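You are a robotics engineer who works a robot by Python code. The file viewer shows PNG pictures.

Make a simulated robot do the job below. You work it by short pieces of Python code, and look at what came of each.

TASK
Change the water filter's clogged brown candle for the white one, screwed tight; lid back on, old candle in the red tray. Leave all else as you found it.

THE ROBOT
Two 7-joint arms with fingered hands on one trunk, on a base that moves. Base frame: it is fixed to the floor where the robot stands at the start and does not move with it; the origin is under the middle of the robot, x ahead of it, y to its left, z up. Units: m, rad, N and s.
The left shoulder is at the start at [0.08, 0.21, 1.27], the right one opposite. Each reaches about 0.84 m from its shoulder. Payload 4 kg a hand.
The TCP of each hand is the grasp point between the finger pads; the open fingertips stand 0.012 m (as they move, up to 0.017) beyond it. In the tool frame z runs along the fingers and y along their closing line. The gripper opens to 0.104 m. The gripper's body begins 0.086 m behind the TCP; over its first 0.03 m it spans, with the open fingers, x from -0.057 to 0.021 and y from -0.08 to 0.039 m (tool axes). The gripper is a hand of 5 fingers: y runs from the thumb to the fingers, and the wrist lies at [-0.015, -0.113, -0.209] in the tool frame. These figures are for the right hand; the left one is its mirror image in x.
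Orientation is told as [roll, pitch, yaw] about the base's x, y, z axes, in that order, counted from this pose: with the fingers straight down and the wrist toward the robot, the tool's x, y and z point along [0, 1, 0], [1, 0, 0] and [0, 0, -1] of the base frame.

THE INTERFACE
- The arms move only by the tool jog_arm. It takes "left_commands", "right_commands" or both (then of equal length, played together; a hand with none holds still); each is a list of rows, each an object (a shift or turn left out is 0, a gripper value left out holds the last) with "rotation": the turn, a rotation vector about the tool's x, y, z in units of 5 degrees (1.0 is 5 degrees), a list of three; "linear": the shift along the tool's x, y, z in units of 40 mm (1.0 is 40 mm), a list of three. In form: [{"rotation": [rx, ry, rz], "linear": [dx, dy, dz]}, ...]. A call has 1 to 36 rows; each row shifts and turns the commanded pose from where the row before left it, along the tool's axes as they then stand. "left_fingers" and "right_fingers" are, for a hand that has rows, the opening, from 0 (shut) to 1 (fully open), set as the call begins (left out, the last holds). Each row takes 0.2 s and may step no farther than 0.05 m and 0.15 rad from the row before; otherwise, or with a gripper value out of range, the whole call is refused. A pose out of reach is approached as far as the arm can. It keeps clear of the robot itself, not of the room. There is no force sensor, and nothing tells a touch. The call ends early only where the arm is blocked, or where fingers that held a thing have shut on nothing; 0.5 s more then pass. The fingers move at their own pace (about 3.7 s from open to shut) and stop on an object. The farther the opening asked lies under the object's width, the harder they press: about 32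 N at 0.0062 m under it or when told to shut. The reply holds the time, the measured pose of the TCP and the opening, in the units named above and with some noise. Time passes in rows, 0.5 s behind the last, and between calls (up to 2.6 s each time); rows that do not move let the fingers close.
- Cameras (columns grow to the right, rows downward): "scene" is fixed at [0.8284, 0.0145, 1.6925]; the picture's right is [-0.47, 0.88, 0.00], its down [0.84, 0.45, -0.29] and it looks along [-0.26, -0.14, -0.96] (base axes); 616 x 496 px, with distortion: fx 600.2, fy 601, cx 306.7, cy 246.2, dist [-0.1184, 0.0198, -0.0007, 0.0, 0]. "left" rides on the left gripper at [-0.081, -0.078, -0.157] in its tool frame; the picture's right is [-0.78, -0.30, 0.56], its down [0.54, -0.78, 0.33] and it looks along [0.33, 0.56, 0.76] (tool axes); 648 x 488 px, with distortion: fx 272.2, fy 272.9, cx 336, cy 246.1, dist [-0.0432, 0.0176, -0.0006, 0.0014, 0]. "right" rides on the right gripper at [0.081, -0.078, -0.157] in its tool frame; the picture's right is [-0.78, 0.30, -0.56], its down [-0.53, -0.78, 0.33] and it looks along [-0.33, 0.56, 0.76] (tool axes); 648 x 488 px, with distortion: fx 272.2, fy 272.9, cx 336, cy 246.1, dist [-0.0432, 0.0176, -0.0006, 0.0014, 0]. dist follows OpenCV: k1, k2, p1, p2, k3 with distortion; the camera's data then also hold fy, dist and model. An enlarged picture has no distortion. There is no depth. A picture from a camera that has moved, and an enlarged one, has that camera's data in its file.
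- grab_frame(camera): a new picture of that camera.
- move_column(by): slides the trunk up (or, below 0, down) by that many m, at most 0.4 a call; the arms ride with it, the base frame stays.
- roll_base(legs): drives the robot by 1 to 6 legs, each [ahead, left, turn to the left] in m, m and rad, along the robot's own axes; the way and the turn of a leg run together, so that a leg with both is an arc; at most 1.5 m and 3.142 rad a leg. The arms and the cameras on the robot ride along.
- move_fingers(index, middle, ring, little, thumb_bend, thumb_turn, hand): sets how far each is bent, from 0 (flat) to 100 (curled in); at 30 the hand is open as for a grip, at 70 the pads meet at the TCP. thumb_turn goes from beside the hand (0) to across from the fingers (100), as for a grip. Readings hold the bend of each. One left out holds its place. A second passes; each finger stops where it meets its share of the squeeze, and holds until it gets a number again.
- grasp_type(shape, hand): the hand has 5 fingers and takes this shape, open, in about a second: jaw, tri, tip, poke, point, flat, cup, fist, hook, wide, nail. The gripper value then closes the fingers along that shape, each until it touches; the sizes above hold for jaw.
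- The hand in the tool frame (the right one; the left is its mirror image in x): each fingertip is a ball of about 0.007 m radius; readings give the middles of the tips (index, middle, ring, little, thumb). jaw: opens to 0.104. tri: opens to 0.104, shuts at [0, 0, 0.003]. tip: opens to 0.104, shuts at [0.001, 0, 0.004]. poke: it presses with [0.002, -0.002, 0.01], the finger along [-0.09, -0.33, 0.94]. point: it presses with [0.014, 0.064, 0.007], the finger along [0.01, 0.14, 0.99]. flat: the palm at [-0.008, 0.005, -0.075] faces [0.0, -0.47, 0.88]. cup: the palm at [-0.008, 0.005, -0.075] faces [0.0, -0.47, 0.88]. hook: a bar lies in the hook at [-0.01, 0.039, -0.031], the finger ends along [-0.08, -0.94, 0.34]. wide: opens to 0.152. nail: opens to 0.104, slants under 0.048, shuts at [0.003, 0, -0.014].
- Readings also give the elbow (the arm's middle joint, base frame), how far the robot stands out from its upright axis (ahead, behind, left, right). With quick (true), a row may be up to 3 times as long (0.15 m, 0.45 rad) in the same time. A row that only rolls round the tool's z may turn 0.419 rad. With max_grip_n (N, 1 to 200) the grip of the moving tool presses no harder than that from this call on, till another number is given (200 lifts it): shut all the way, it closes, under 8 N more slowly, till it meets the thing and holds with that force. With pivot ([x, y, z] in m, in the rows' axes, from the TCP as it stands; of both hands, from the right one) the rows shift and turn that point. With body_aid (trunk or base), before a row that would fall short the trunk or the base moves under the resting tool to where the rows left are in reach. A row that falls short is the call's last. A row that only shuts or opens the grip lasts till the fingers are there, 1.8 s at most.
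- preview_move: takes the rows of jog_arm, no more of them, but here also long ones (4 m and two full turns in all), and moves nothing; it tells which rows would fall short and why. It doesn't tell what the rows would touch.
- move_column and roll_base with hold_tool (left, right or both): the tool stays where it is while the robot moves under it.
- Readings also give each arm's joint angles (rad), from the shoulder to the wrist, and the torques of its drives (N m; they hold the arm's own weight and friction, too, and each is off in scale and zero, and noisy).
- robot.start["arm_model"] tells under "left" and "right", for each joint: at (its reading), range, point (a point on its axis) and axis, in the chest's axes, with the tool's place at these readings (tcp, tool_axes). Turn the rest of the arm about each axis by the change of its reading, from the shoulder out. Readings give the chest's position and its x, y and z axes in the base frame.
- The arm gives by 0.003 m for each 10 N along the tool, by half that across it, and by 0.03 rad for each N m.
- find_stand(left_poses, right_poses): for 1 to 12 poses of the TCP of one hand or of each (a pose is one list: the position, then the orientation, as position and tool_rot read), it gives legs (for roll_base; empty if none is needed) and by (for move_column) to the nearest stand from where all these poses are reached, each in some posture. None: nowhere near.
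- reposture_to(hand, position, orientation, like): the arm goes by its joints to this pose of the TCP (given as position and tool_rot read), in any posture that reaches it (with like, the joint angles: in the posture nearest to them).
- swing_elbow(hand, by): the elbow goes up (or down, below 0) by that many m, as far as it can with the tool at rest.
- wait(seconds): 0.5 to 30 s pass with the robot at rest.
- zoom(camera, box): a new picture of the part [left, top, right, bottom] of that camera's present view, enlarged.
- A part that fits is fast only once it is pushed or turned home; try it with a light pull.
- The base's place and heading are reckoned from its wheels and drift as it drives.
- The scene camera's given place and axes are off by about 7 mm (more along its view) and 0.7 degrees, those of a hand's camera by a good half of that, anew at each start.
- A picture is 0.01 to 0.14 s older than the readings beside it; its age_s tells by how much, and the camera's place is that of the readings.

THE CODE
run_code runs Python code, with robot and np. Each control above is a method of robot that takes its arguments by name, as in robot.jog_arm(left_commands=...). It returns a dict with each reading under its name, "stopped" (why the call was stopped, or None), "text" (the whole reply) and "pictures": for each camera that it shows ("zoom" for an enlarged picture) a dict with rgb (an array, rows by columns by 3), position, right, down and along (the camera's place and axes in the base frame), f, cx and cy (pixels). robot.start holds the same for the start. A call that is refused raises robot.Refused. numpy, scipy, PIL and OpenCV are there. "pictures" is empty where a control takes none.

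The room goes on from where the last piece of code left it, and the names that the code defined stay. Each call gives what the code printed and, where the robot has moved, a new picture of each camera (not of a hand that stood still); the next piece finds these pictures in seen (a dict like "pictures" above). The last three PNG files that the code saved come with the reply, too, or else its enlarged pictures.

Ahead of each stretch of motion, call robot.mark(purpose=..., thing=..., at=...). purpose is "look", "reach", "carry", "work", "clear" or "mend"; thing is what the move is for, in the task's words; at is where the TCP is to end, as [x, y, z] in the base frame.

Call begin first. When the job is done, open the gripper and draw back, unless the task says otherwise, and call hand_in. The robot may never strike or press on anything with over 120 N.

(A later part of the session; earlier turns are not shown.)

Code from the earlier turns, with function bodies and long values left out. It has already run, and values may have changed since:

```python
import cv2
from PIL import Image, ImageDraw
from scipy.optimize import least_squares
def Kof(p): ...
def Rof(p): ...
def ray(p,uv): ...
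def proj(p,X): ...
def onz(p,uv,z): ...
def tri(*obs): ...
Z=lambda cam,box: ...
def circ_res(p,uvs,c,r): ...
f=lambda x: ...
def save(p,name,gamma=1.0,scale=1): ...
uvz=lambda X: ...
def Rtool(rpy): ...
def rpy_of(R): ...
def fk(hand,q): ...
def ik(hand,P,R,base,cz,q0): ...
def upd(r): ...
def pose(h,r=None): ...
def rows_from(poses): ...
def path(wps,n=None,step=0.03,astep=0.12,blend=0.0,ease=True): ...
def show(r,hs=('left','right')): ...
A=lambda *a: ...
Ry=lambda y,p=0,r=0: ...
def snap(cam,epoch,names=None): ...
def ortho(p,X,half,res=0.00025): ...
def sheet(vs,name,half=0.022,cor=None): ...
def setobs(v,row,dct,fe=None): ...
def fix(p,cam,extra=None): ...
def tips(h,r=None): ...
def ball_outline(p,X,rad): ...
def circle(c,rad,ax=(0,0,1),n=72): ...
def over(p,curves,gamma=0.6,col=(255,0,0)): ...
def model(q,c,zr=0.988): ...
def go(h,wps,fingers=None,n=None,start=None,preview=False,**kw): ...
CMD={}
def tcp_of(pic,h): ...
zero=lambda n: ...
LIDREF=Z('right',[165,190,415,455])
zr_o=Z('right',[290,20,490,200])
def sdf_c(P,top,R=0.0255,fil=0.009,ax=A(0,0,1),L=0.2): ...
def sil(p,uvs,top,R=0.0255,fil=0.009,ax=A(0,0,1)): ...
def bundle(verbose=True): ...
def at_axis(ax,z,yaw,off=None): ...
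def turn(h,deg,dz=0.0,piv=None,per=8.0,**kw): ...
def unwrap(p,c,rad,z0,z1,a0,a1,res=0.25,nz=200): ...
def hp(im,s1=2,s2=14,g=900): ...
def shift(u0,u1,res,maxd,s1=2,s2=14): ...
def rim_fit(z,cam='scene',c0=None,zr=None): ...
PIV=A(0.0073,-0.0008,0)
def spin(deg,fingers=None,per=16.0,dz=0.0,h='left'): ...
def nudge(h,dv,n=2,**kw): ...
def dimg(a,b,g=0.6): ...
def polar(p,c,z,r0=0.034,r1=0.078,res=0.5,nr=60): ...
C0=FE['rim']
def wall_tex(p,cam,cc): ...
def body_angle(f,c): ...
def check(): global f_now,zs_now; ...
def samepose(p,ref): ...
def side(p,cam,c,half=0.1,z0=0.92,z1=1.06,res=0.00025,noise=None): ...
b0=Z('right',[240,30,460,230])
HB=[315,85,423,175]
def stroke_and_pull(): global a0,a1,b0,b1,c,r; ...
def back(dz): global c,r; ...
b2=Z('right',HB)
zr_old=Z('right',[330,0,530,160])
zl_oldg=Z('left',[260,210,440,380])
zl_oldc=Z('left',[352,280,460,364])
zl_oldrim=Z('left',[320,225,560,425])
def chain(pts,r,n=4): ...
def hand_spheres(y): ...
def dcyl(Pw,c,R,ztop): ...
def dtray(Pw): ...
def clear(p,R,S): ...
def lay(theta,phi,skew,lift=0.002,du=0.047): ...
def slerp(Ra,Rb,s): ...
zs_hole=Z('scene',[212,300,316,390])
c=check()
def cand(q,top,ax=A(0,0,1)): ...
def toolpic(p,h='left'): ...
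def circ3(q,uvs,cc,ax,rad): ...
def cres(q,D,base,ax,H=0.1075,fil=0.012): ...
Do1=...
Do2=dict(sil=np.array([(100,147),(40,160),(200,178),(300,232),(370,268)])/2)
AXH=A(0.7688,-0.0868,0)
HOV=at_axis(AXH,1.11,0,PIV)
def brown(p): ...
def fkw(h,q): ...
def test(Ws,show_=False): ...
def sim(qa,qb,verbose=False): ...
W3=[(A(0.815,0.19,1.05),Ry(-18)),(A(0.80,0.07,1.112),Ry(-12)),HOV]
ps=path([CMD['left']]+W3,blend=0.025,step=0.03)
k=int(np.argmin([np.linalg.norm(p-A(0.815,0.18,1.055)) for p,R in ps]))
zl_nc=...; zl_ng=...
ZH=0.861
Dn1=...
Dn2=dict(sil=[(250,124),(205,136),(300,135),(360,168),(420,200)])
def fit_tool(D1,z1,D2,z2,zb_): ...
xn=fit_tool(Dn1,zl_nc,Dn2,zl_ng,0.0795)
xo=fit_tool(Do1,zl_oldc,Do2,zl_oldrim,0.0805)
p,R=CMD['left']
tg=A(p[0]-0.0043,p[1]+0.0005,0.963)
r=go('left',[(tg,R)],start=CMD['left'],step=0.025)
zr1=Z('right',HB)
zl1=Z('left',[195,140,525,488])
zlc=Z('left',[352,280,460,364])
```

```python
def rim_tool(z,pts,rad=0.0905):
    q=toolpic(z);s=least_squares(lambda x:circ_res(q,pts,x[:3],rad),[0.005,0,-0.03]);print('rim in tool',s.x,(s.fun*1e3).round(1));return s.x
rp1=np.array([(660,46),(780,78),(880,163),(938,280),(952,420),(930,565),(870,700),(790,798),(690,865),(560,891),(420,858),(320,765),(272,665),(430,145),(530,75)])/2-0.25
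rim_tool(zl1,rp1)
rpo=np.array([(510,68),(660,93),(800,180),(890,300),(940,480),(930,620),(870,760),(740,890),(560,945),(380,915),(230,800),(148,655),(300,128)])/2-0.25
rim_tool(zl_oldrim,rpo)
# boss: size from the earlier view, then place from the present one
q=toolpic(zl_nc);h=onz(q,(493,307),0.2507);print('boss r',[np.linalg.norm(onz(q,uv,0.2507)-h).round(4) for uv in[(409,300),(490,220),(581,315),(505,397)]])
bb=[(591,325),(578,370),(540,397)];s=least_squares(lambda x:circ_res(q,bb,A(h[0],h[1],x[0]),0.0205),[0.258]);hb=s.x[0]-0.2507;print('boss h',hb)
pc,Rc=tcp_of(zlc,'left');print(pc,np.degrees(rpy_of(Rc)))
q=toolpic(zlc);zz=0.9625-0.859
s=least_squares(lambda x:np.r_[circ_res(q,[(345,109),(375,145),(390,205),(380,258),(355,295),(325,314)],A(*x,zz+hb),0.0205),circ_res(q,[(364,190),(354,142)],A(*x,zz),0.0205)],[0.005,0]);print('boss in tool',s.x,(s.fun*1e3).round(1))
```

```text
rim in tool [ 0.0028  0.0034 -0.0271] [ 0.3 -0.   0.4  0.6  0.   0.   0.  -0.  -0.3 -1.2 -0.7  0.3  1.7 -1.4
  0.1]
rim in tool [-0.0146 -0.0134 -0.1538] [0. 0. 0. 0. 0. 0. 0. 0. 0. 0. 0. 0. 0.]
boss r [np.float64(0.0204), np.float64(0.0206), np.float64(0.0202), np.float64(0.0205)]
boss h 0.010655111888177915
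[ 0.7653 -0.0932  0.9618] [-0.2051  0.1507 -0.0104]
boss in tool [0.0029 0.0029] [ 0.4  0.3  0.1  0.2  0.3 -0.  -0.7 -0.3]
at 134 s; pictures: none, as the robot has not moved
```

```python
PIV=A(0.007,0.0006,0)
p,R=CMD['left'];p1=p+A(0.0016,-0.0021,-0.002);p2=A(p1[0],p1[1],0.9445)
ps=[(p,R),(p1,R)]+[(p1+(p2-p1)*s,R) for s in(0.15,0.35,0.55,0.75,0.9,1)]
robot.mark(purpose='carry',thing='white candle',at=p2.tolist())
r=upd(robot.jog_arm(left_commands=rows_from(ps)));show(r,('left',));CMD['left']=ps[-1];print(p2,r['left_fingertips']);c=check()
zr2=Z('right',HB);zl2=Z('left',[260,210,440,380])
Image.fromarray(np.hstack([side(samepose(p_,zr_o),'right',C0,half=0.04,z0=0.91,z1=1.0,res=0.0002) for p_ in(zr_o,b0,zr2)])).save('b.png')
Image.fromarray(dimg(zl_ng,zl2)).save('a.png')
```

```text
t 135.9 stopped None
left [0.7667, -0.0957, 0.9452] [-0.2  0.  -0.1] open 0.0357 bend [55.0, 52.0, 58.0, 59.0, 55.0, 100.0]
   q [-0.469, 0.777, -0.74, 1.066, -0.14, -1.562, 1.384] tau [0.54, 18.9, 2.56, 4.99, -1.01, 0.84, 0.22] elbow [0.6166, 0.2177, 1.1038]
base [0.3247, 0.1699, -0.314] chest [0.3265, 0.1698, 1.3304]
[ 0.7669 -0.0957  0.9445] [[-0.0069, 0.0275, 0.0041], [0.0111, 0.0296, 0.0036], [0.0265, 0.0245, -0.0007], [0.0417, 0.0241, -0.0121], [-0.0007, -0.0287, 0.0028]]
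rim [ 0.7675 -0.0872  0.9871] 96 upper chamber (54.0, -5, 0.56)
at 136 s; pictures: scene, left, b.png, a.png
```

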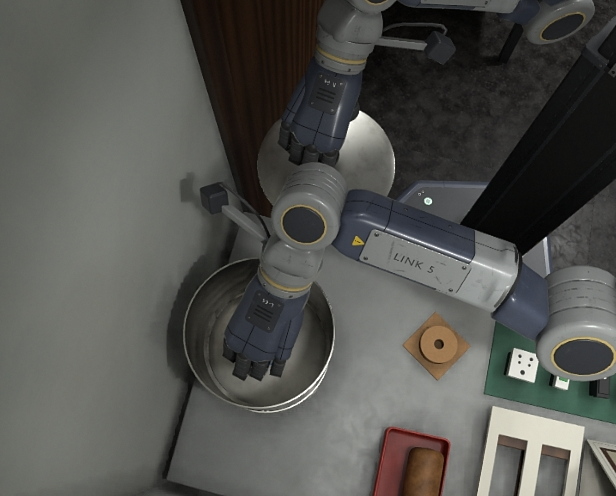

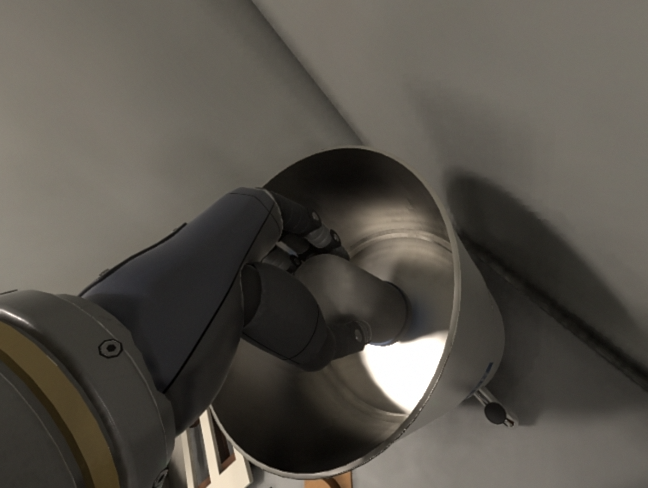

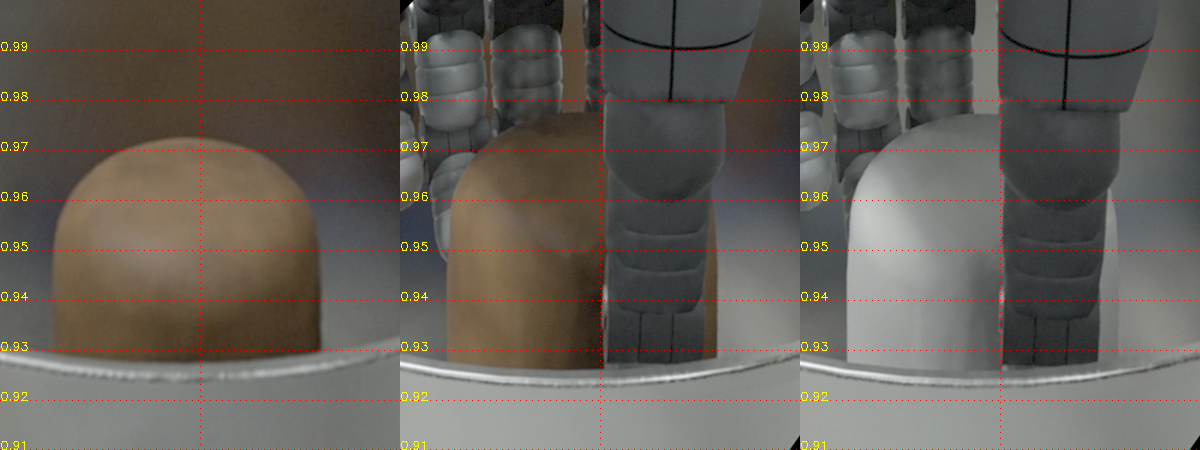

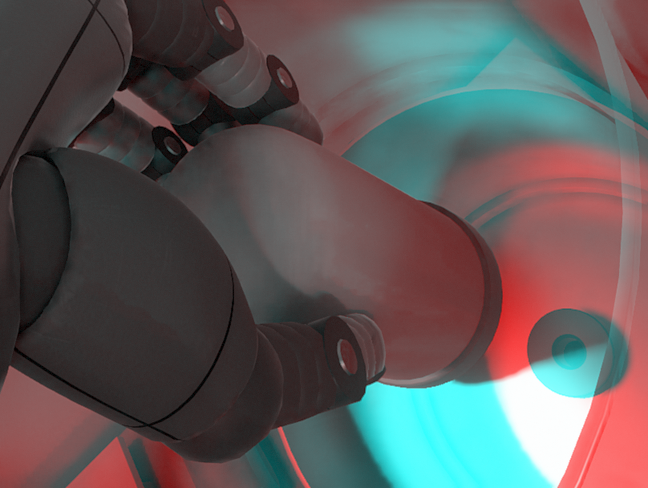

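```python
robot.mark(purpose='work',thing='white candle',at=at_axis(c,0.941,-145,PIV)[0].tolist())
r=nudge('left',(0,0,-0.003),n=1);zr3=Z('right',HB)
r=spin(-145,per=9,dz=-0.0012);c=check()
zr4=Z('right',HB);zl4=Z('left',[260,210,440,380])
Image.fromarray(np.hstack([side(samepose(p_,zr_o),'right',C0,half=0.04,z0=0.91,z1=1.0,res=0.0002) for p_ in(zr2,zr3,zr4)])).save('b.png')
Image.fromarray(dimg(zl2,zl4)).save('a.png')
```

```text
t 136.6 stopped None
left [0.7669, -0.0959, 0.9449] [-0.2  0.   0. ] open 0.0357 bend [55.0, 52.0, 58.0, 59.0, 55.0, 100.0]
   q [-0.471, 0.778, -0.74, 1.059, -0.141, -1.557, 1.386] tau [0.38, 16.54, 2.52, 2.97, -0.5, 0.8, 0.15] elbow [0.6166, 0.2177, 1.1038]
base [0.3247, 0.1699, -0.314] chest [0.3254, 0.1706, 1.33]
[[-0.0069, 0.0275, 0.0041], [0.0094, 0.0302, 0.004], [0.0273, 0.0221, 0.0003], [0.0417, 0.0241, -0.0121], [0.0005, -0.0293, 0.0025]]
t 140.6 stopped None
left [0.7649, -0.0833, 0.9441] [   0.2   -0.1 -144.9] open 0.0355 bend [55.0, 52.0, 58.0, 59.0, 55.0, 100.0]
   q [-0.265, 1.1, -0.833, 0.459, 1.379, -1.48, -1.695] tau [0.31, 17.94, 2.17, 2.15, 0.26, 0.51, -0.07] elbow [0.6928, 0.2157, 1.1811]
base [0.3247, 0.1699, -0.314] chest [0.326, 0.1713, 1.3283]
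cmd [ 0.764  -0.0826  0.9403] [   0.    0. -145.]
[[-0.0069, 0.0275, 0.0041], [0.0094, 0.0302, 0.004], [0.0273, 0.0221, 0.0003], [0.0417, 0.0241, -0.0121], [-0.0011, -0.0285, 0.0029]]
rim [ 0.7675 -0.0871  0.9871] 81 upper chamber (54.5, -5, 0.57)
at 141 s; pictures: scene, left, b.png, a.png
```

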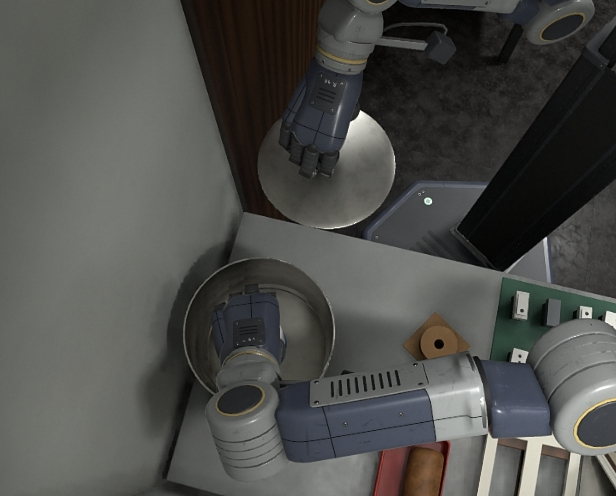

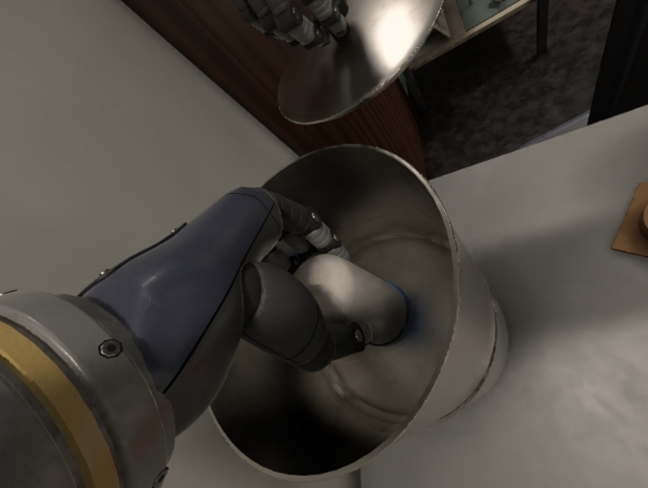

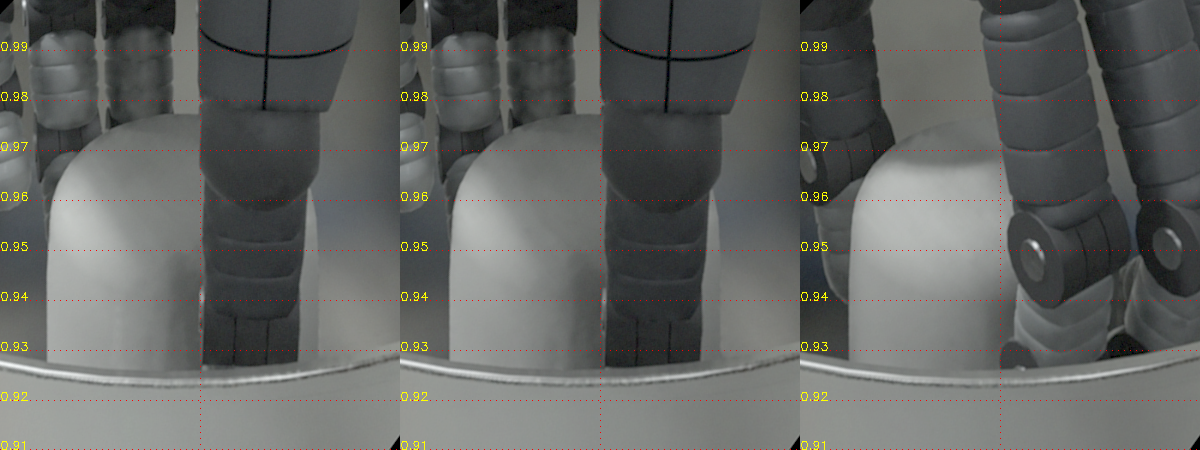

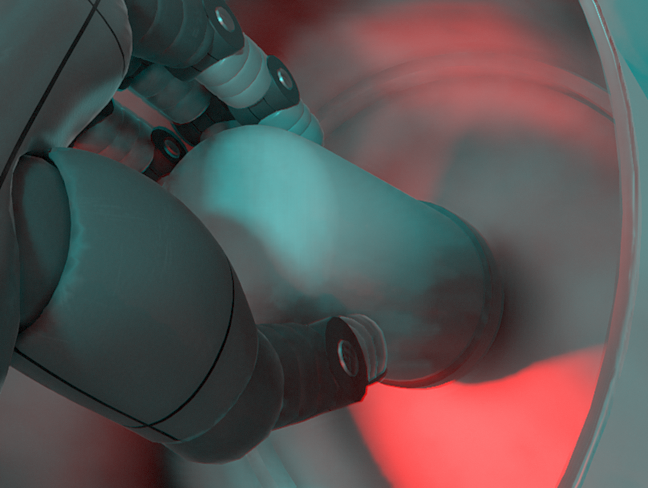

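```python
HH=[zr3];TURNED=145
def screw_stroke(deg=147,dzb=0.0,dz=-0.0009):
    global r,c,TURNED
    y=np.degrees(rpy_of(CMD['left'][1]))[2]
    robot.mark(purpose='work',thing='white candle',at=at_axis(c,CMD['left'][0][2],2,PIV)[0].tolist())
    r=upd(robot.jog_arm(left_commands=zero(1),left_fingers=0.65));assert r['left_opening']>0.062
    r=spin(2-y,dz=dzb);assert r['stopped'] is None
    HH.append(Z('right',HB))
    if deg==0: return
    robot.mark(purpose='work',thing='white candle',at=at_axis(c,CMD['left'][0][2],2-deg,PIV)[0].tolist())
    r=upd(robot.jog_arm(left_commands=zero(1),left_fingers=0.27));assert 0.03<r['left_opening']<0.042
    r=spin(-deg,per=11,dz=dz);assert r['stopped'] is None
    c0=c;c=check();TURNED+=deg;print('TURNED',TURNED)
    assert np.linalg.norm(c-c0)<0.003 and abs(body_angle(f_now,c)[0]-54)<4
screw_stroke(dzb=0.002);screw_stroke()
Image.fromarray(np.hstack([side(samepose(p_,zr_o),'right',C0,half=0.04,z0=0.91,z1=1.0,res=0.0002) for p_ in HH])).save('b.png')
```

```text
t 144.7 stopped None
left [0.7668, -0.0946, 0.9431] [-0.1  0.   2.2] open 0.0699 bend [44.0, 44.0, 44.0, 45.0, 43.0, 99.0]
   q [-0.48, 0.792, -0.757, 1.033, -0.131, -1.573, 1.435] tau [0.45, 18.61, 2.56, 4.23, -0.67, 0.43, 0.07] elbow [0.619, 0.2111, 1.1063]
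base [0.3247, 0.1699, -0.314] chest [0.326, 0.1705, 1.3293]
cmd [ 0.7671 -0.0957  0.9423] [0. 0. 2.]
[[-0.0062, 0.0411, 0.004], [0.0109, 0.041, 0.0043], [0.0273, 0.0411, -0.0006], [0.0419, 0.0414, -0.0122], [0.0002, -0.042, 0.0033]]
t 149.4 stopped None
left [0.7656, -0.0831, 0.941] [  -0.1   -0.4 -144.9] open 0.0355 bend [55.0, 52.0, 58.0, 60.0, 55.0, 100.0]
   q [-0.269, 1.107, -0.853, 0.435, 1.403, -1.473, -1.707] tau [0.26, 22.73, 3.38, 4.18, 0.81, 0.67, -0.01] elbow [0.6922, 0.2171, 1.183]
base [0.3248, 0.1699, -0.314] chest [0.3263, 0.1707, 1.3295]
cmd [ 0.764  -0.0826  0.9414] [   0.    0. -145.]
[[-0.0074, 0.0256, 0.0037], [0.0106, 0.0303, 0.0039], [0.0276, 0.0242, 0.0002], [0.0429, 0.0226, -0.0118], [-0.001, -0.0289, 0.0032]]
rim [ 0.769  -0.0876  0.9871] 80 upper chamber (54.5, -6, 0.56)
TURNED 292
t 153.5 stopped None
left [0.7686, -0.0948, 0.941] [0.1 0.1 2.1] open 0.0683 bend [44.0, 44.0, 44.0, 45.0, 44.0, 99.0]
   q [-0.461, 0.803, -0.794, 1.037, -0.101, -1.574, 1.445] tau [0.67, 18.42, 2.43, 4.48, -0.71, 0.43, 0.07] elbow [0.6215, 0.2139, 1.1128]
base [0.3247, 0.1699, -0.314] chest [0.3262, 0.171, 1.3291]
cmd [ 0.7671 -0.0957  0.9414] [0. 0. 2.]
[[-0.0057, 0.0414, 0.0039], [0.0108, 0.0415, 0.0036], [0.0276, 0.0409, -0.0002], [0.043, 0.0437, -0.0137], [-0.0004, -0.042, 0.003]]
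t 158.2 stopped None
left [0.7648, -0.082, 0.9403] [  -0.1   -0.3 -145.1] open 0.0376 bend [54.0, 52.0, 58.0, 59.0, 55.0, 100.0]
   q [-0.265, 1.11, -0.887, 0.435, 1.435, -1.468, -1.71] tau [-0.83, 19.16, 2.59, 3.39, 0.91, -0.48, 0.15] elbow [0.6933, 0.2158, 1.1832]
base [0.3248, 0.1699, -0.314] chest [0.3276, 0.1698, 1.3298]
cmd [ 0.764  -0.0826  0.9405] [   0.    0. -145.]
[[-0.006, 0.0262, 0.0042], [0.0117, 0.0308, 0.0041], [0.028, 0.0247, 0.0003], [0.0419, 0.024, -0.0128], [0.0001, -0.029, 0.0031]]
rim [ 0.768  -0.0876  0.9871] 79 upper chamber (54.5, -6, 0.57)
TURNED 439
at 158 s; pictures: scene, left, b.png
```

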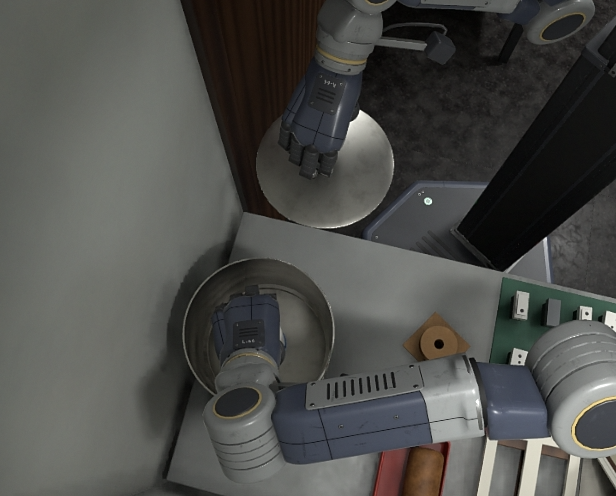

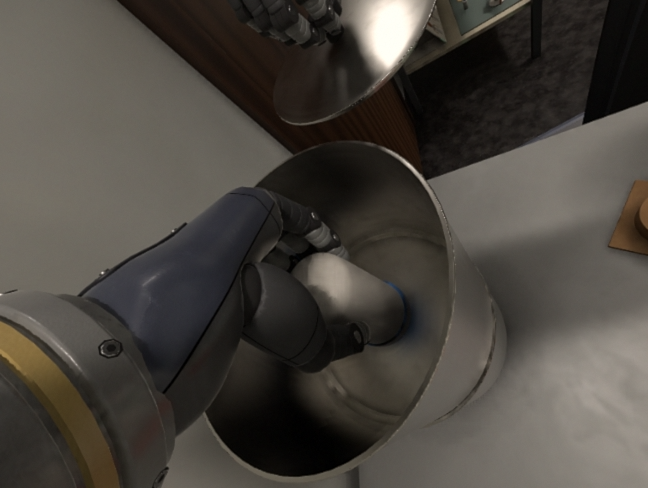

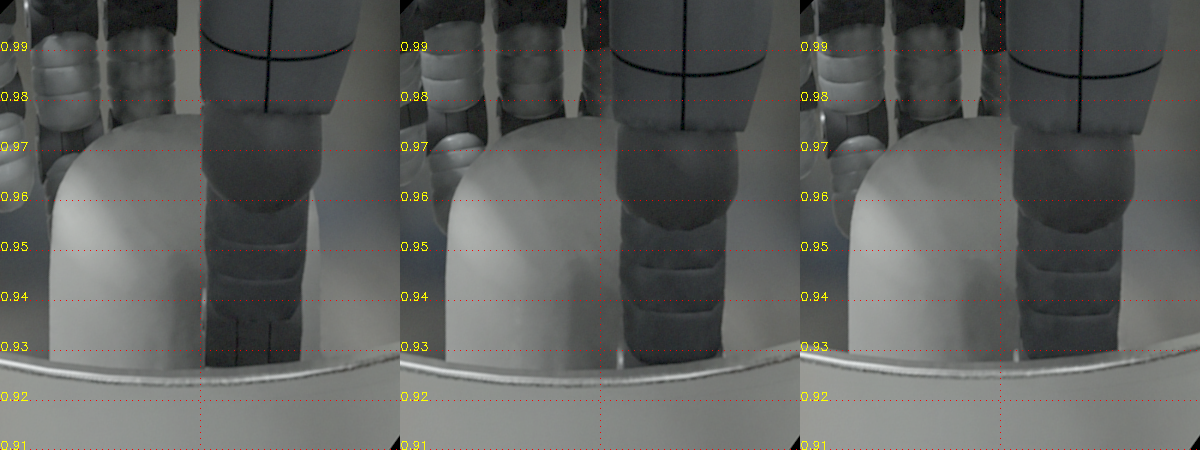

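```python
for i in range(4): screw_stroke()
Image.fromarray(np.hstack([side(samepose(p_,zr_o),'right',C0,half=0.03,z0=0.91,z1=1.0,res=0.0002) for p_ in HH[3:]])).save('b.png')
```

```text
t 162.4 stopped None
left [0.768, -0.0945, 0.9402] [ 0.  -0.3  2.1] open 0.067 bend [44.0, 43.0, 44.0, 45.0, 45.0, 99.0]
   q [-0.452, 0.81, -0.829, 1.03, -0.086, -1.571, 1.466] tau [0.19, 18.19, 2.85, 4.34, -0.69, 0.2, 0.16] elbow [0.6251, 0.2146, 1.1096]
base [0.3247, 0.1699, -0.314] chest [0.3269, 0.1692, 1.3298]
cmd [ 0.7671 -0.0957  0.9405] [0. 0. 2.]
[[-0.0053, 0.0401, 0.004], [0.0107, 0.0416, 0.004], [0.0278, 0.0421, 0.0001], [0.0421, 0.0411, -0.0124], [0.0004, -0.0411, 0.0038]]
t 167.4 stopped None
left [0.7637, -0.0818, 0.9385] [   0.1   -0.2 -144.7] open 0.0377 bend [54.0, 51.0, 57.0, 58.0, 55.0, 100.0]
   q [-0.258, 1.112, -0.918, 0.442, 1.461, -1.456, -1.702] tau [-0.2, 21.15, 3.18, 4.19, 0.95, 0.26, 0.12] elbow [0.697, 0.218, 1.1858]
base [0.3248, 0.1699, -0.314] chest [0.3273, 0.1707, 1.3303]
cmd [ 0.764  -0.0826  0.9396] [   0.    0. -145.]
[[-0.007, 0.0273, 0.004], [0.0113, 0.0316, 0.0032], [0.0277, 0.0246, 0.001], [0.0426, 0.0247, -0.0116], [-0.0004, -0.0274, 0.0031]]
rim [ 0.7678 -0.0879  0.9871] 81 upper chamber (54.0, -6, 0.56)
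TURNED 586
t 171.3 stopped None
left [0.7673, -0.0955, 0.9384] [-0.1 -0.1  2.2] open 0.0679 bend [44.0, 44.0, 44.0, 44.0, 44.0, 99.0]
   q [-0.442, 0.813, -0.852, 1.03, -0.068, -1.566, 1.477] tau [1.04, 18.06, 2.49, 4.49, -0.76, 0.21, 0.08] elbow [0.6262, 0.2165, 1.1136]
base [0.3247, 0.1699, -0.314] chest [0.3263, 0.1708, 1.3296]
cmd [ 0.7671 -0.0957  0.9396] [0. 0. 2.]
[[-0.0074, 0.0418, 0.004], [0.0114, 0.041, 0.0046], [0.0272, 0.0404, 0.0001], [0.0417, 0.0429, -0.0119], [0.0002, -0.0421, 0.0031]]
t 176.0 stopped None
left [0.7641, -0.0831, 0.9376] [   0.2   -0.3 -145. ] open 0.0368 bend [54.0, 52.0, 58.0, 59.0, 55.0, 100.0]
   q [-0.258, 1.115, -0.944, 0.429, 1.489, -1.449, -1.714] tau [0.44, 18.25, 2.19, 3.06, 0.7, -0.54, 0.21] elbow [0.6964, 0.2193, 1.186]
base [0.3247, 0.1699, -0.314] chest [0.3268, 0.1709, 1.3296]
cmd [ 0.764  -0.0826  0.9387] [   0.    0. -145.]
[[-0.0061, 0.0277, 0.0037], [0.011, 0.0308, 0.0038], [0.0281, 0.0233, -0.0002], [0.0431, 0.0238, -0.0121], [0.0003, -0.029, 0.0033]]
rim [ 0.7673 -0.0871  0.9871] 82 upper chamber (54.0, -6, 0.56)
TURNED 733
t 180.0 stopped None
left [0.766, -0.0956, 0.9374] [ 0.1 -0.1  2.3] open 0.0674 bend [44.0, 44.0, 44.0, 46.0, 44.0, 99.0]
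   q [-0.436, 0.822, -0.876, 1.023, -0.049, -1.567, 1.491] tau [0.57, 18.37, 2.62, 4.23, -0.77, 0.27, 0.04] elbow [0.6278, 0.2167, 1.1154]
base [0.3247, 0.1699, -0.314] chest [0.3262, 0.1706, 1.3299]
cmd [ 0.7671 -0.0957  0.9387] [0. 0. 2.]
[[-0.0051, 0.0416, 0.0036], [0.0115, 0.0413, 0.0037], [0.0279, 0.0404, -0.0003], [0.0413, 0.0394, -0.0112], [0.0, -0.0424, 0.0036]]
t 185.6 stopped None
left [0.7643, -0.0822, 0.9357] [  -0.2   -0.3 -145.1] open 0.0377 bend [54.0, 52.0, 58.0, 58.0, 55.0, 100.0]
   q [-0.267, 1.126, -0.972, 0.408, 1.517, -1.443, -1.721] tau [-0.35, 21.81, 3.2, 3.34, 1.02, 0.67, -0.05] elbow [0.6955, 0.2141, 1.1923]
base [0.3247, 0.1699, -0.314] chest [0.3267, 0.1719, 1.3303]
cmd [ 0.764  -0.0826  0.9378] [   0.    0. -145.]
[[-0.0068, 0.027, 0.0033], [0.0111, 0.0304, 0.0035], [0.0264, 0.0241, -0.0005], [0.0431, 0.0253, -0.0128], [-0.0004, -0.0294, 0.0036]]
rim [ 0.7674 -0.0875  0.9871] 81 upper chamber (54.5, -4, 0.57)
TURNED 880
t 189.5 stopped None
left [0.7681, -0.0959, 0.9352] [-0.1  0.   2.3] open 0.0685 bend [44.0, 44.0, 44.0, 46.0, 44.0, 99.0]
   q [-0.421, 0.84, -0.927, 1.014, -0.009, -1.559, 1.517] tau [0.42, 18.75, 2.87, 3.98, -0.69, 0.2, 0.06] elbow [0.6357, 0.2143, 1.1194]
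base [0.3247, 0.1699, -0.314] chest [0.3266, 0.1708, 1.331]
cmd [ 0.7671 -0.0957  0.9378] [0. 0. 2.]
[[-0.006, 0.0412, 0.0042], [0.0115, 0.0415, 0.004], [0.0272, 0.0409, 0.0007], [0.0404, 0.0402, -0.0123], [0.0, -0.0414, 0.0031]]
t 194.4 stopped None
left [0.7643, -0.0822, 0.9339] [   0.1   -0.1 -145.2] open 0.0353 bend [55.0, 52.0, 57.0, 60.0, 55.0, 100.0]
   q [-0.255, 1.126, -1.018, 0.421, 1.557, -1.428, -1.721] tau [-0.42, 22.22, 3.5, 3.38, 1.06, 0.3, -0.03] elbow [0.6991, 0.2193, 1.191]
base [0.3248, 0.1699, -0.314] chest [0.3275, 0.1711, 1.33]
cmd [ 0.764  -0.0826  0.9369] [   0.    0. -145.]
[[-0.0075, 0.0263, 0.0044], [0.0109, 0.0294, 0.004], [0.0272, 0.0241, -0.0007], [0.0428, 0.0227, -0.0121], [-0.0011, -0.0287, 0.0024]]
rim [ 0.7685 -0.0879  0.9871] 81 upper chamber (53.5, -3, 0.57)
TURNED 1027
at 194 s; pictures: scene, left, b.png
```

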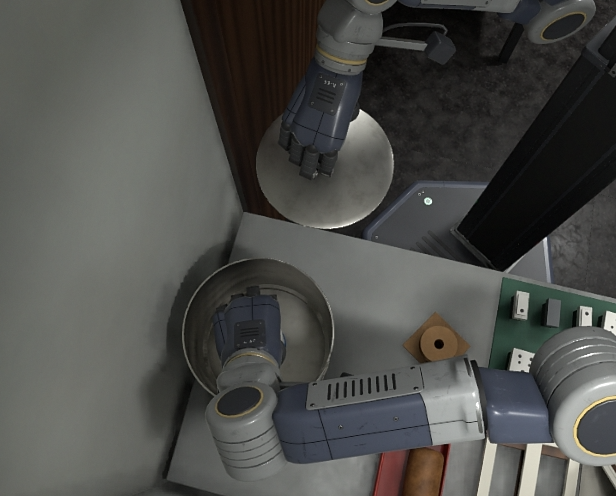

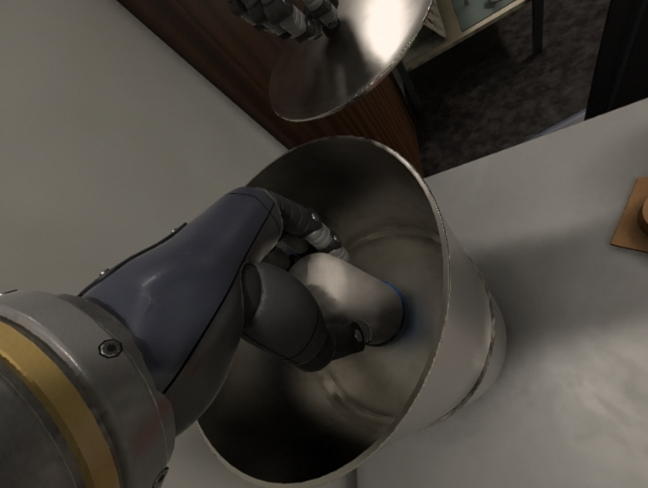

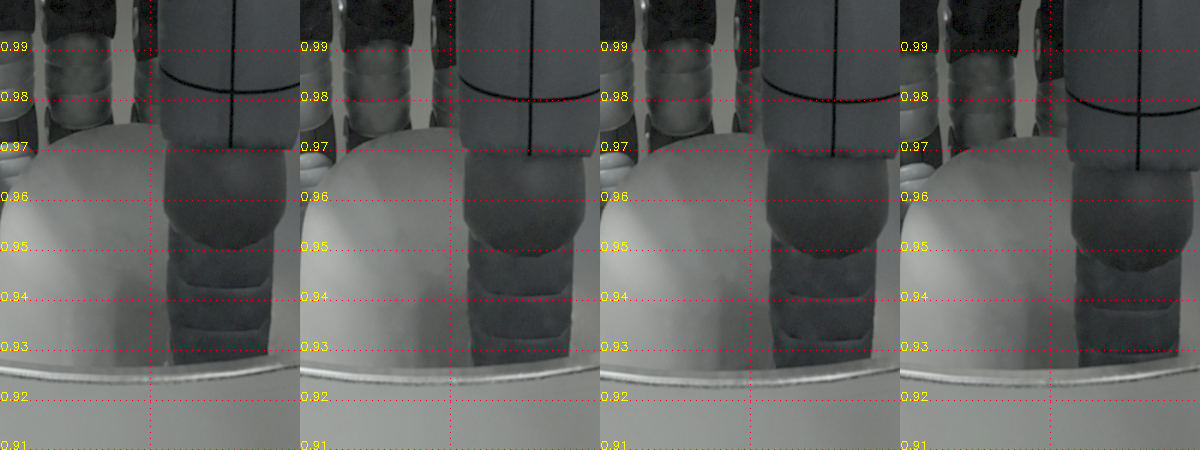

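```python
screw_stroke(deg=0,dzb=0.002)
def tap_angle(verbose=True):
    g=robot.grab_frame(camera='left')['pictures']['left'];X=c+A(-0.104,-0.035,0);X[2]=0.7783
    u,w=proj(fix(g,'left'),X)[0];l=int(np.clip(u-54,0,540));t=int(np.clip(w-42,0,404));z=Z('left',[l,t,l+108,t+84]);q=fix(z,'left')
    im=cv2.GaussianBlur(ortho(q,X,0.03,0.0003).astype(np.float32).mean(2),(0,0),1)
    k=np.zeros((91,91),np.float32);cv2.circle(k,(45,45),42,1,-1);cv2.circle(k,(45,45),33,-1,-1);k[k>0]/=(k>0).sum();k[k<0]/=(k<0).sum()
    m=cv2.filter2D(np.log(im+5),-1,k);_,mx,_,loc=cv2.minMaxLoc(m);T=X+A((loc[1]-100)*0.0003,(loc[0]-100)*0.0003,0)
    a=np.degrees(np.arctan2(T[1]-c[1],T[0]-c[0]))+164.6;print('tap',T,'turned',round(a,1),round(mx,2));return z
zt0=tap_angle()
robot.mark(purpose='work',thing='white candle',at=at_axis(c,0.935,-110,PIV)[0].tolist())
r=upd(robot.jog_arm(left_commands=zero(1),left_fingers=0.22));show(r,('left',));print(r['left_fingertips'])
CB=[310,250,425,352];w0=Z('left',CB)
r=spin(-40,per=8,dz=-0.007);c=check();w1=Z('left',CB)
r=spin(-35,per=6,dz=-0.0003);c=check();zt1=tap_angle();w2=Z('left',CB)
Image.fromarray(np.hstack([hp(w['rgb'],2,20,1500)[:,100:600] for w in(w0,w1,w2)])).save('a.png')
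Image.fromarray(np.hstack([over(zt0,[]),over(zt1,[])])).save('b.png')
```

```text
t 198.6 stopped None
left [0.7674, -0.0977, 0.9372] [0.1 0.  2.3] open 0.0678 bend [44.0, 44.0, 44.0, 45.0, 44.0, 99.0]
   q [-0.417, 0.85, -0.946, 1.011, 0.01, -1.56, 1.52] tau [0.47, 18.7, 2.99, 3.74, -0.83, 0.13, 0.12] elbow [0.64, 0.2143, 1.1257]
base [0.3247, 0.1699, -0.314] chest [0.3266, 0.1705, 1.3316]
cmd [ 0.7671 -0.0957  0.9389] [0. 0. 2.]
[[-0.0064, 0.0408, 0.0027], [0.0109, 0.0413, 0.0039], [0.0269, 0.0409, 0.0007], [0.0418, 0.0405, -0.0126], [-0.0001, -0.0421, 0.0028]]
tap [ 0.6633 -0.1229  0.7783] turned 3.0 0.97
t 199.9 stopped None
left [0.7677, -0.0977, 0.937] [ 0.2 -0.1  1.9] open 0.0379 bend [54.0, 51.0, 57.0, 58.0, 55.0, 100.0]
   q [-0.414, 0.85, -0.948, 1.014, 0.009, -1.559, 1.515] tau [1.12, 16.79, 3.05, 3.96, -0.57, -0.2, 0.01] elbow [0.64, 0.2143, 1.1257]
base [0.3247, 0.1699, -0.316] chest [0.3268, 0.1702, 1.3316]
[[-0.0064, 0.0284, 0.0036], [0.0111, 0.0302, 0.0043], [0.0269, 0.0249, -0.0002], [0.0426, 0.0254, -0.0117], [-0.0014, -0.0279, 0.003]]
t 201.4 stopped None
left [0.7632, -0.0945, 0.9353] [  0.1  -0.3 -37.6] open 0.0375 bend [54.0, 52.0, 58.0, 58.0, 55.0, 99.0]
   q [-0.093, 0.763, -1.124, 1.271, 0.19, -1.196, 0.869] tau [0.43, 8.42, 1.52, 0.8, 0.23, 0.1, -0.21] elbow [0.6595, 0.2859, 1.1107]
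base [0.3247, 0.17, -0.314] chest [0.3247, 0.173, 1.3294]
cmd [ 0.7627 -0.0938  0.9319] [  0.   0. -38.]
[[-0.0058, 0.0287, 0.0037], [0.0123, 0.0306, 0.0039], [0.0285, 0.0239, -0.0006], [0.0416, 0.0245, -0.0119], [-0.003, -0.0285, 0.0027]]
rim [ 0.7684 -0.0879  0.9871] 94 upper chamber (53.5, -5, 0.55)
t 203.3 stopped None
left [0.7614, -0.0922, 0.9335] [  0.2  -0.2 -72.2] open 0.0369 bend [54.0, 52.0, 58.0, 58.0, 55.0, 98.0]
   q [0.08, 0.827, -1.213, 1.244, 0.71, -0.949, 0.079] tau [-0.09, 9.44, 1.16, 0.37, -0.1, -0.33, -0.55] elbow [0.6826, 0.3158, 1.119]
base [0.3248, 0.1699, -0.316] chest [0.3249, 0.1726, 1.3293]
cmd [ 0.7606 -0.0902  0.9316] [  0.   0. -73.]
[[-0.0076, 0.0266, 0.0042], [0.0119, 0.0299, 0.0043], [0.0285, 0.0233, 0.0001], [0.0416, 0.0245, -0.0119], [-0.0052, -0.0268, 0.003]]
rim [ 0.7677 -0.0892  0.9871] 87 upper chamber (39.0, -3, 0.68)
tap [ 0.6628 -0.1203  0.7783] turned 1.1 0.92
at 203 s; pictures: scene, left, a.png, b.png
```

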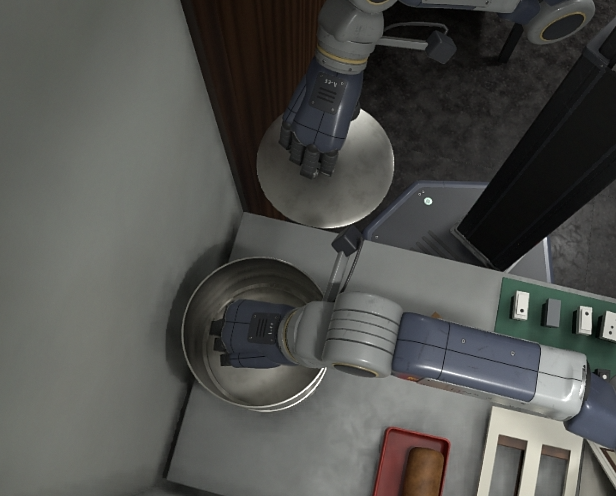

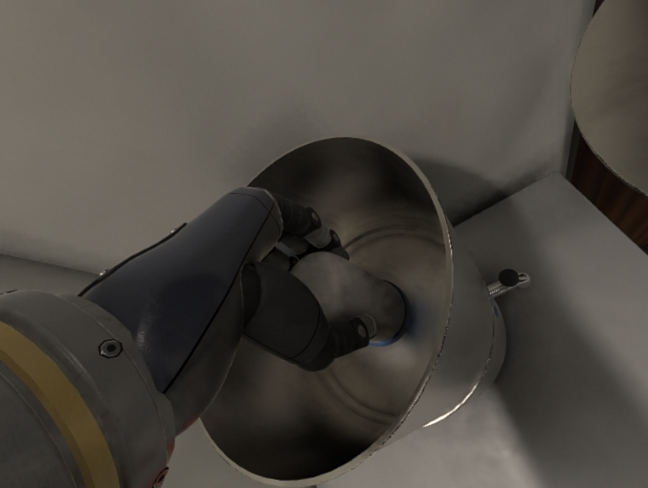

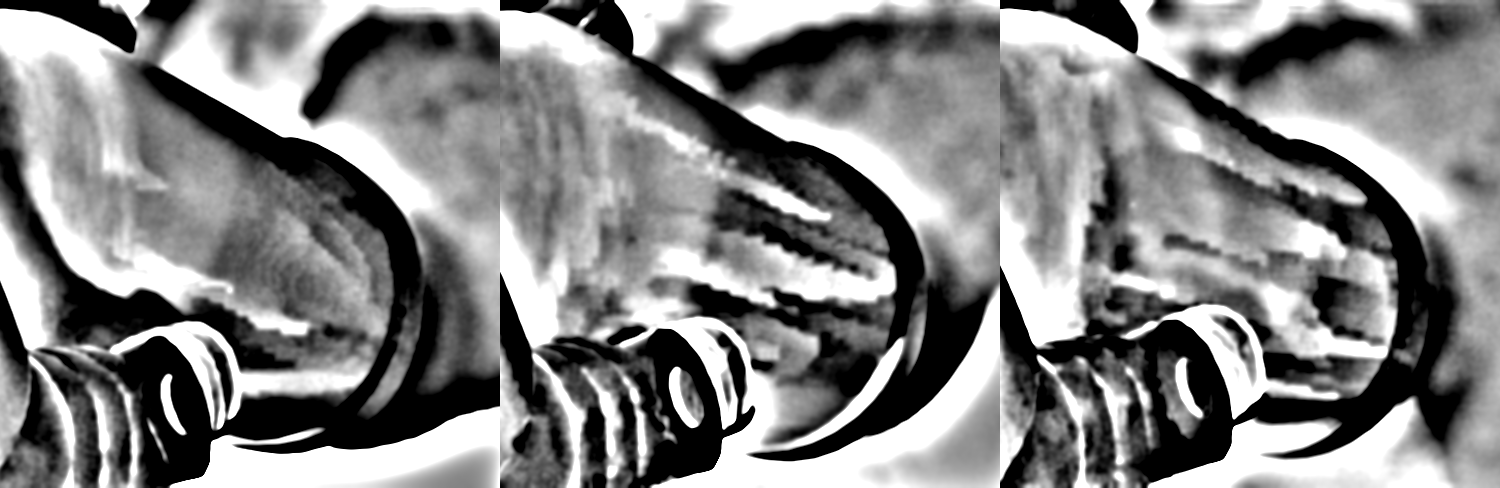

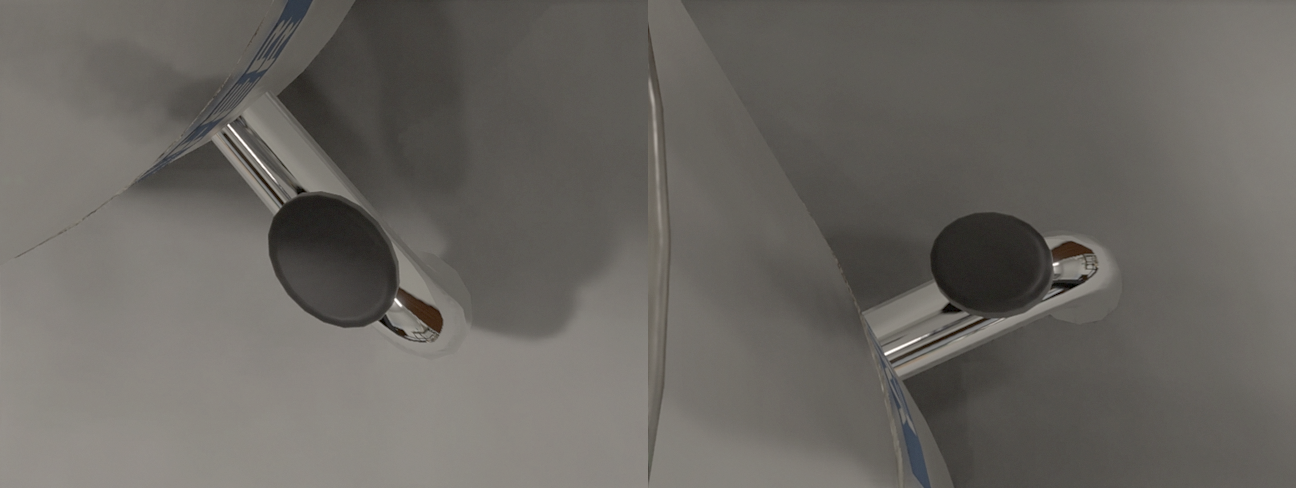

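```python
r=spin(-22,per=6,dz=-0.001);c=check();zt2=tap_angle()
a=body_angle(f_now,c)[0]
if 10<a<26:
    r=spin(-a,per=6);c=check()
hf=Z('right',HB)
Image.fromarray(np.hstack([side(samepose(p_,zr_o),'right',C0,half=0.04,z0=0.91,z1=1.0,res=0.0002) for p_ in (zr_o,HH[-1],hf)])).save('b.png')
save(zt2,'a.png',0.6)
```

```text
t 204.9 stopped None
left [0.7612, -0.0903, 0.9343] [ -0.1  -0.6 -94. ] open 0.0367 bend [55.0, 52.0, 58.0, 58.0, 55.0, 100.0]
   q [0.077, 0.894, -1.189, 1.107, 1.119, -0.962, -0.525] tau [-0.15, 9.44, 1.05, 0.66, -0.23, -0.61, -0.47] elbow [0.6915, 0.3142, 1.1346]
base [0.3247, 0.1699, -0.314] chest [0.325, 0.1726, 1.3292]
cmd [ 0.7606 -0.0875  0.9306] [  0.   0. -95.]
[[-0.0074, 0.0253, 0.0039], [0.0104, 0.0297, 0.0037], [0.0282, 0.0228, 0.0011], [0.0416, 0.0245, -0.0119], [-0.0013, -0.0276, 0.002]]
rim [ 0.7696 -0.0889  0.9871] 95 upper chamber (13.0, -2, 0.5)
tap [ 0.662  -0.1194  0.7783] turned 0.4 0.74
t 206.0 stopped None
left [0.7621, -0.0875, 0.9354] [   0.2   -0.4 -106.8] open 0.0366 bend [55.0, 52.0, 58.0, 58.0, 55.0, 100.0]
   q [0.028, 0.935, -1.141, 0.986, 1.299, -1.049, -0.86] tau [-0.46, 10.94, 0.79, 0.7, -0.45, -0.52, -0.57] elbow [0.6949, 0.3005, 1.1467]
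base [0.3247, 0.1699, -0.314] chest [0.3252, 0.1725, 1.3292]
cmd [ 0.761  -0.086   0.9306] [   0.    0. -108.]
[[-0.0074, 0.0253, 0.0039], [0.0104, 0.0297, 0.0037], [0.0282, 0.0228, 0.0011], [0.0416, 0.0245, -0.0119], [-0.0013, -0.0276, 0.002]]
rim [ 0.7697 -0.0892  0.9871] 89 upper chamber (0.0, -1, 0.75)
at 206 s; pictures: scene, left, b.png, a.png
```

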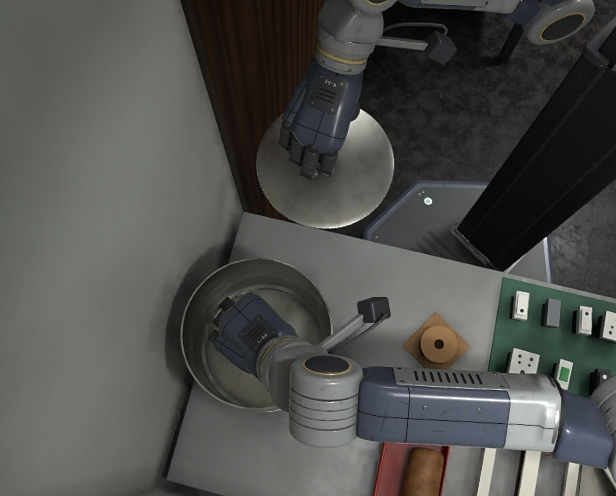

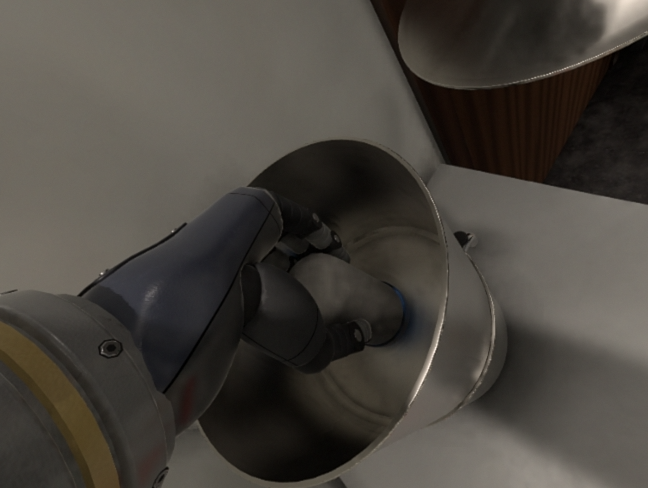

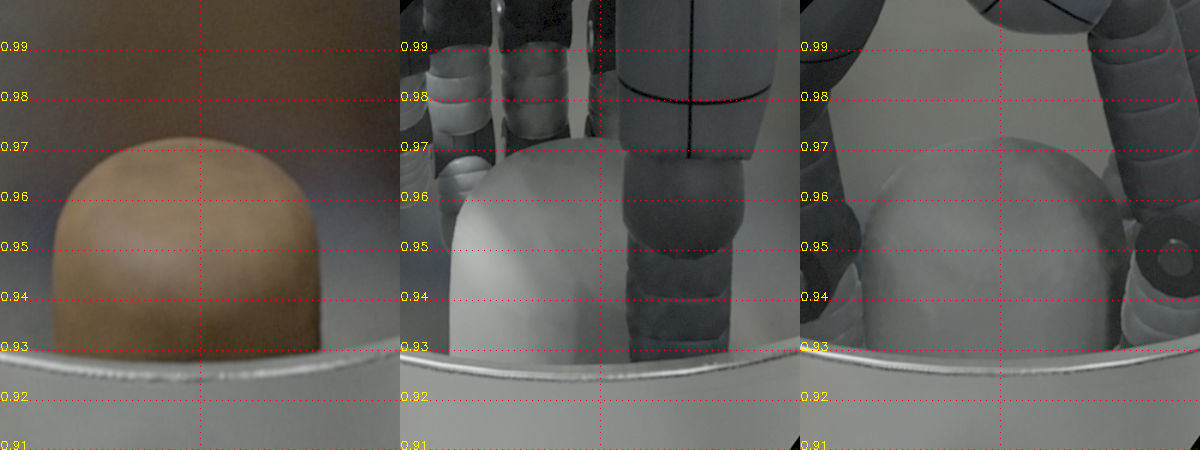

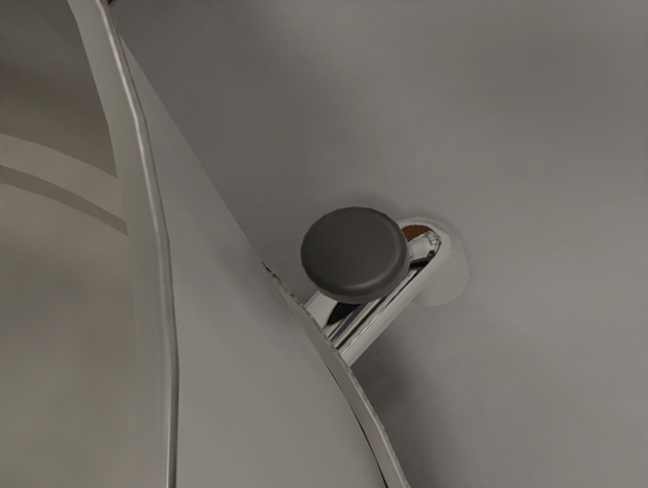

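```python
PARK=(A(0.71,0.21,1.07),Ry(-55))
robot.mark(purpose='clear',thing='white candle',at=PARK[0].tolist())
r=upd(robot.jog_arm(left_commands=zero(1),left_fingers=0.7));show(r,('left',));assert r['left_opening']>0.064
p,R=CMD['left']
r=go('left',[(A(p[0],p[1],1.05),R),PARK],start=CMD['left'],blend=0.03,step=0.032,fingers=0.8)
c=check();zt=tap_angle()
zs_n=Z('scene',[170,240,350,420]);zlid=Z('right',[165,190,415,455]);zl_f2=Z('left',[280,0,560,260]);hf=Z('right',[290,20,490,200])
Image.fromarray(np.hstack([over(zs_n,[])[:488],dimg(LIDREF,zlid)])).save('a.png');save(zl_f2,'b.png',0.6)
Image.fromarray(np.hstack([side(samepose(p_,zr_o),'right',C0,half=0.05,z0=0.91,z1=1.03,res=0.0002) for p_ in (zr_o,hf)])).save('c.png')
```

```text
t 207.6 stopped None
left [0.7612, -0.0865, 0.9283] [  -0.2    0.  -108. ] open 0.0724 bend [42.0, 42.0, 42.0, 43.0, 43.0, 99.0]
   q [0.017, 0.934, -1.14, 0.962, 1.311, -1.056, -0.894] tau [0.75, 18.13, 4.38, 4.21, 0.52, 0.84, 0.13] elbow [0.6969, 0.2965, 1.1445]
base [0.3247, 0.1699, -0.314] chest [0.327, 0.1703, 1.329]
t 211.1 stopped None
left [0.7095, 0.2103, 1.0668] [ -0.1  -0.2 -54.9] open 0.0843 bend [38.0, 38.0, 38.0, 41.0, 38.0, 98.0]
   q [1.381, 0.66, -1.491, 2.328, 0.833, -1.539, 0.019] tau [-0.05, 6.33, 3.23, 2.74, -0.05, 1.22, 0.17] elbow [0.535, 0.5163, 1.091]
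base [0.3247, 0.1699, -0.314] chest [0.3253, 0.1715, 1.3292]
rim [ 0.7697 -0.0893  0.9871] 116 upper chamber (1.0, -1, 0.77)
tap [ 0.6627 -0.1213  0.7783] turned 1.3 0.64
at 211 s; pictures: scene, left, a.png, b.png, c.png
```

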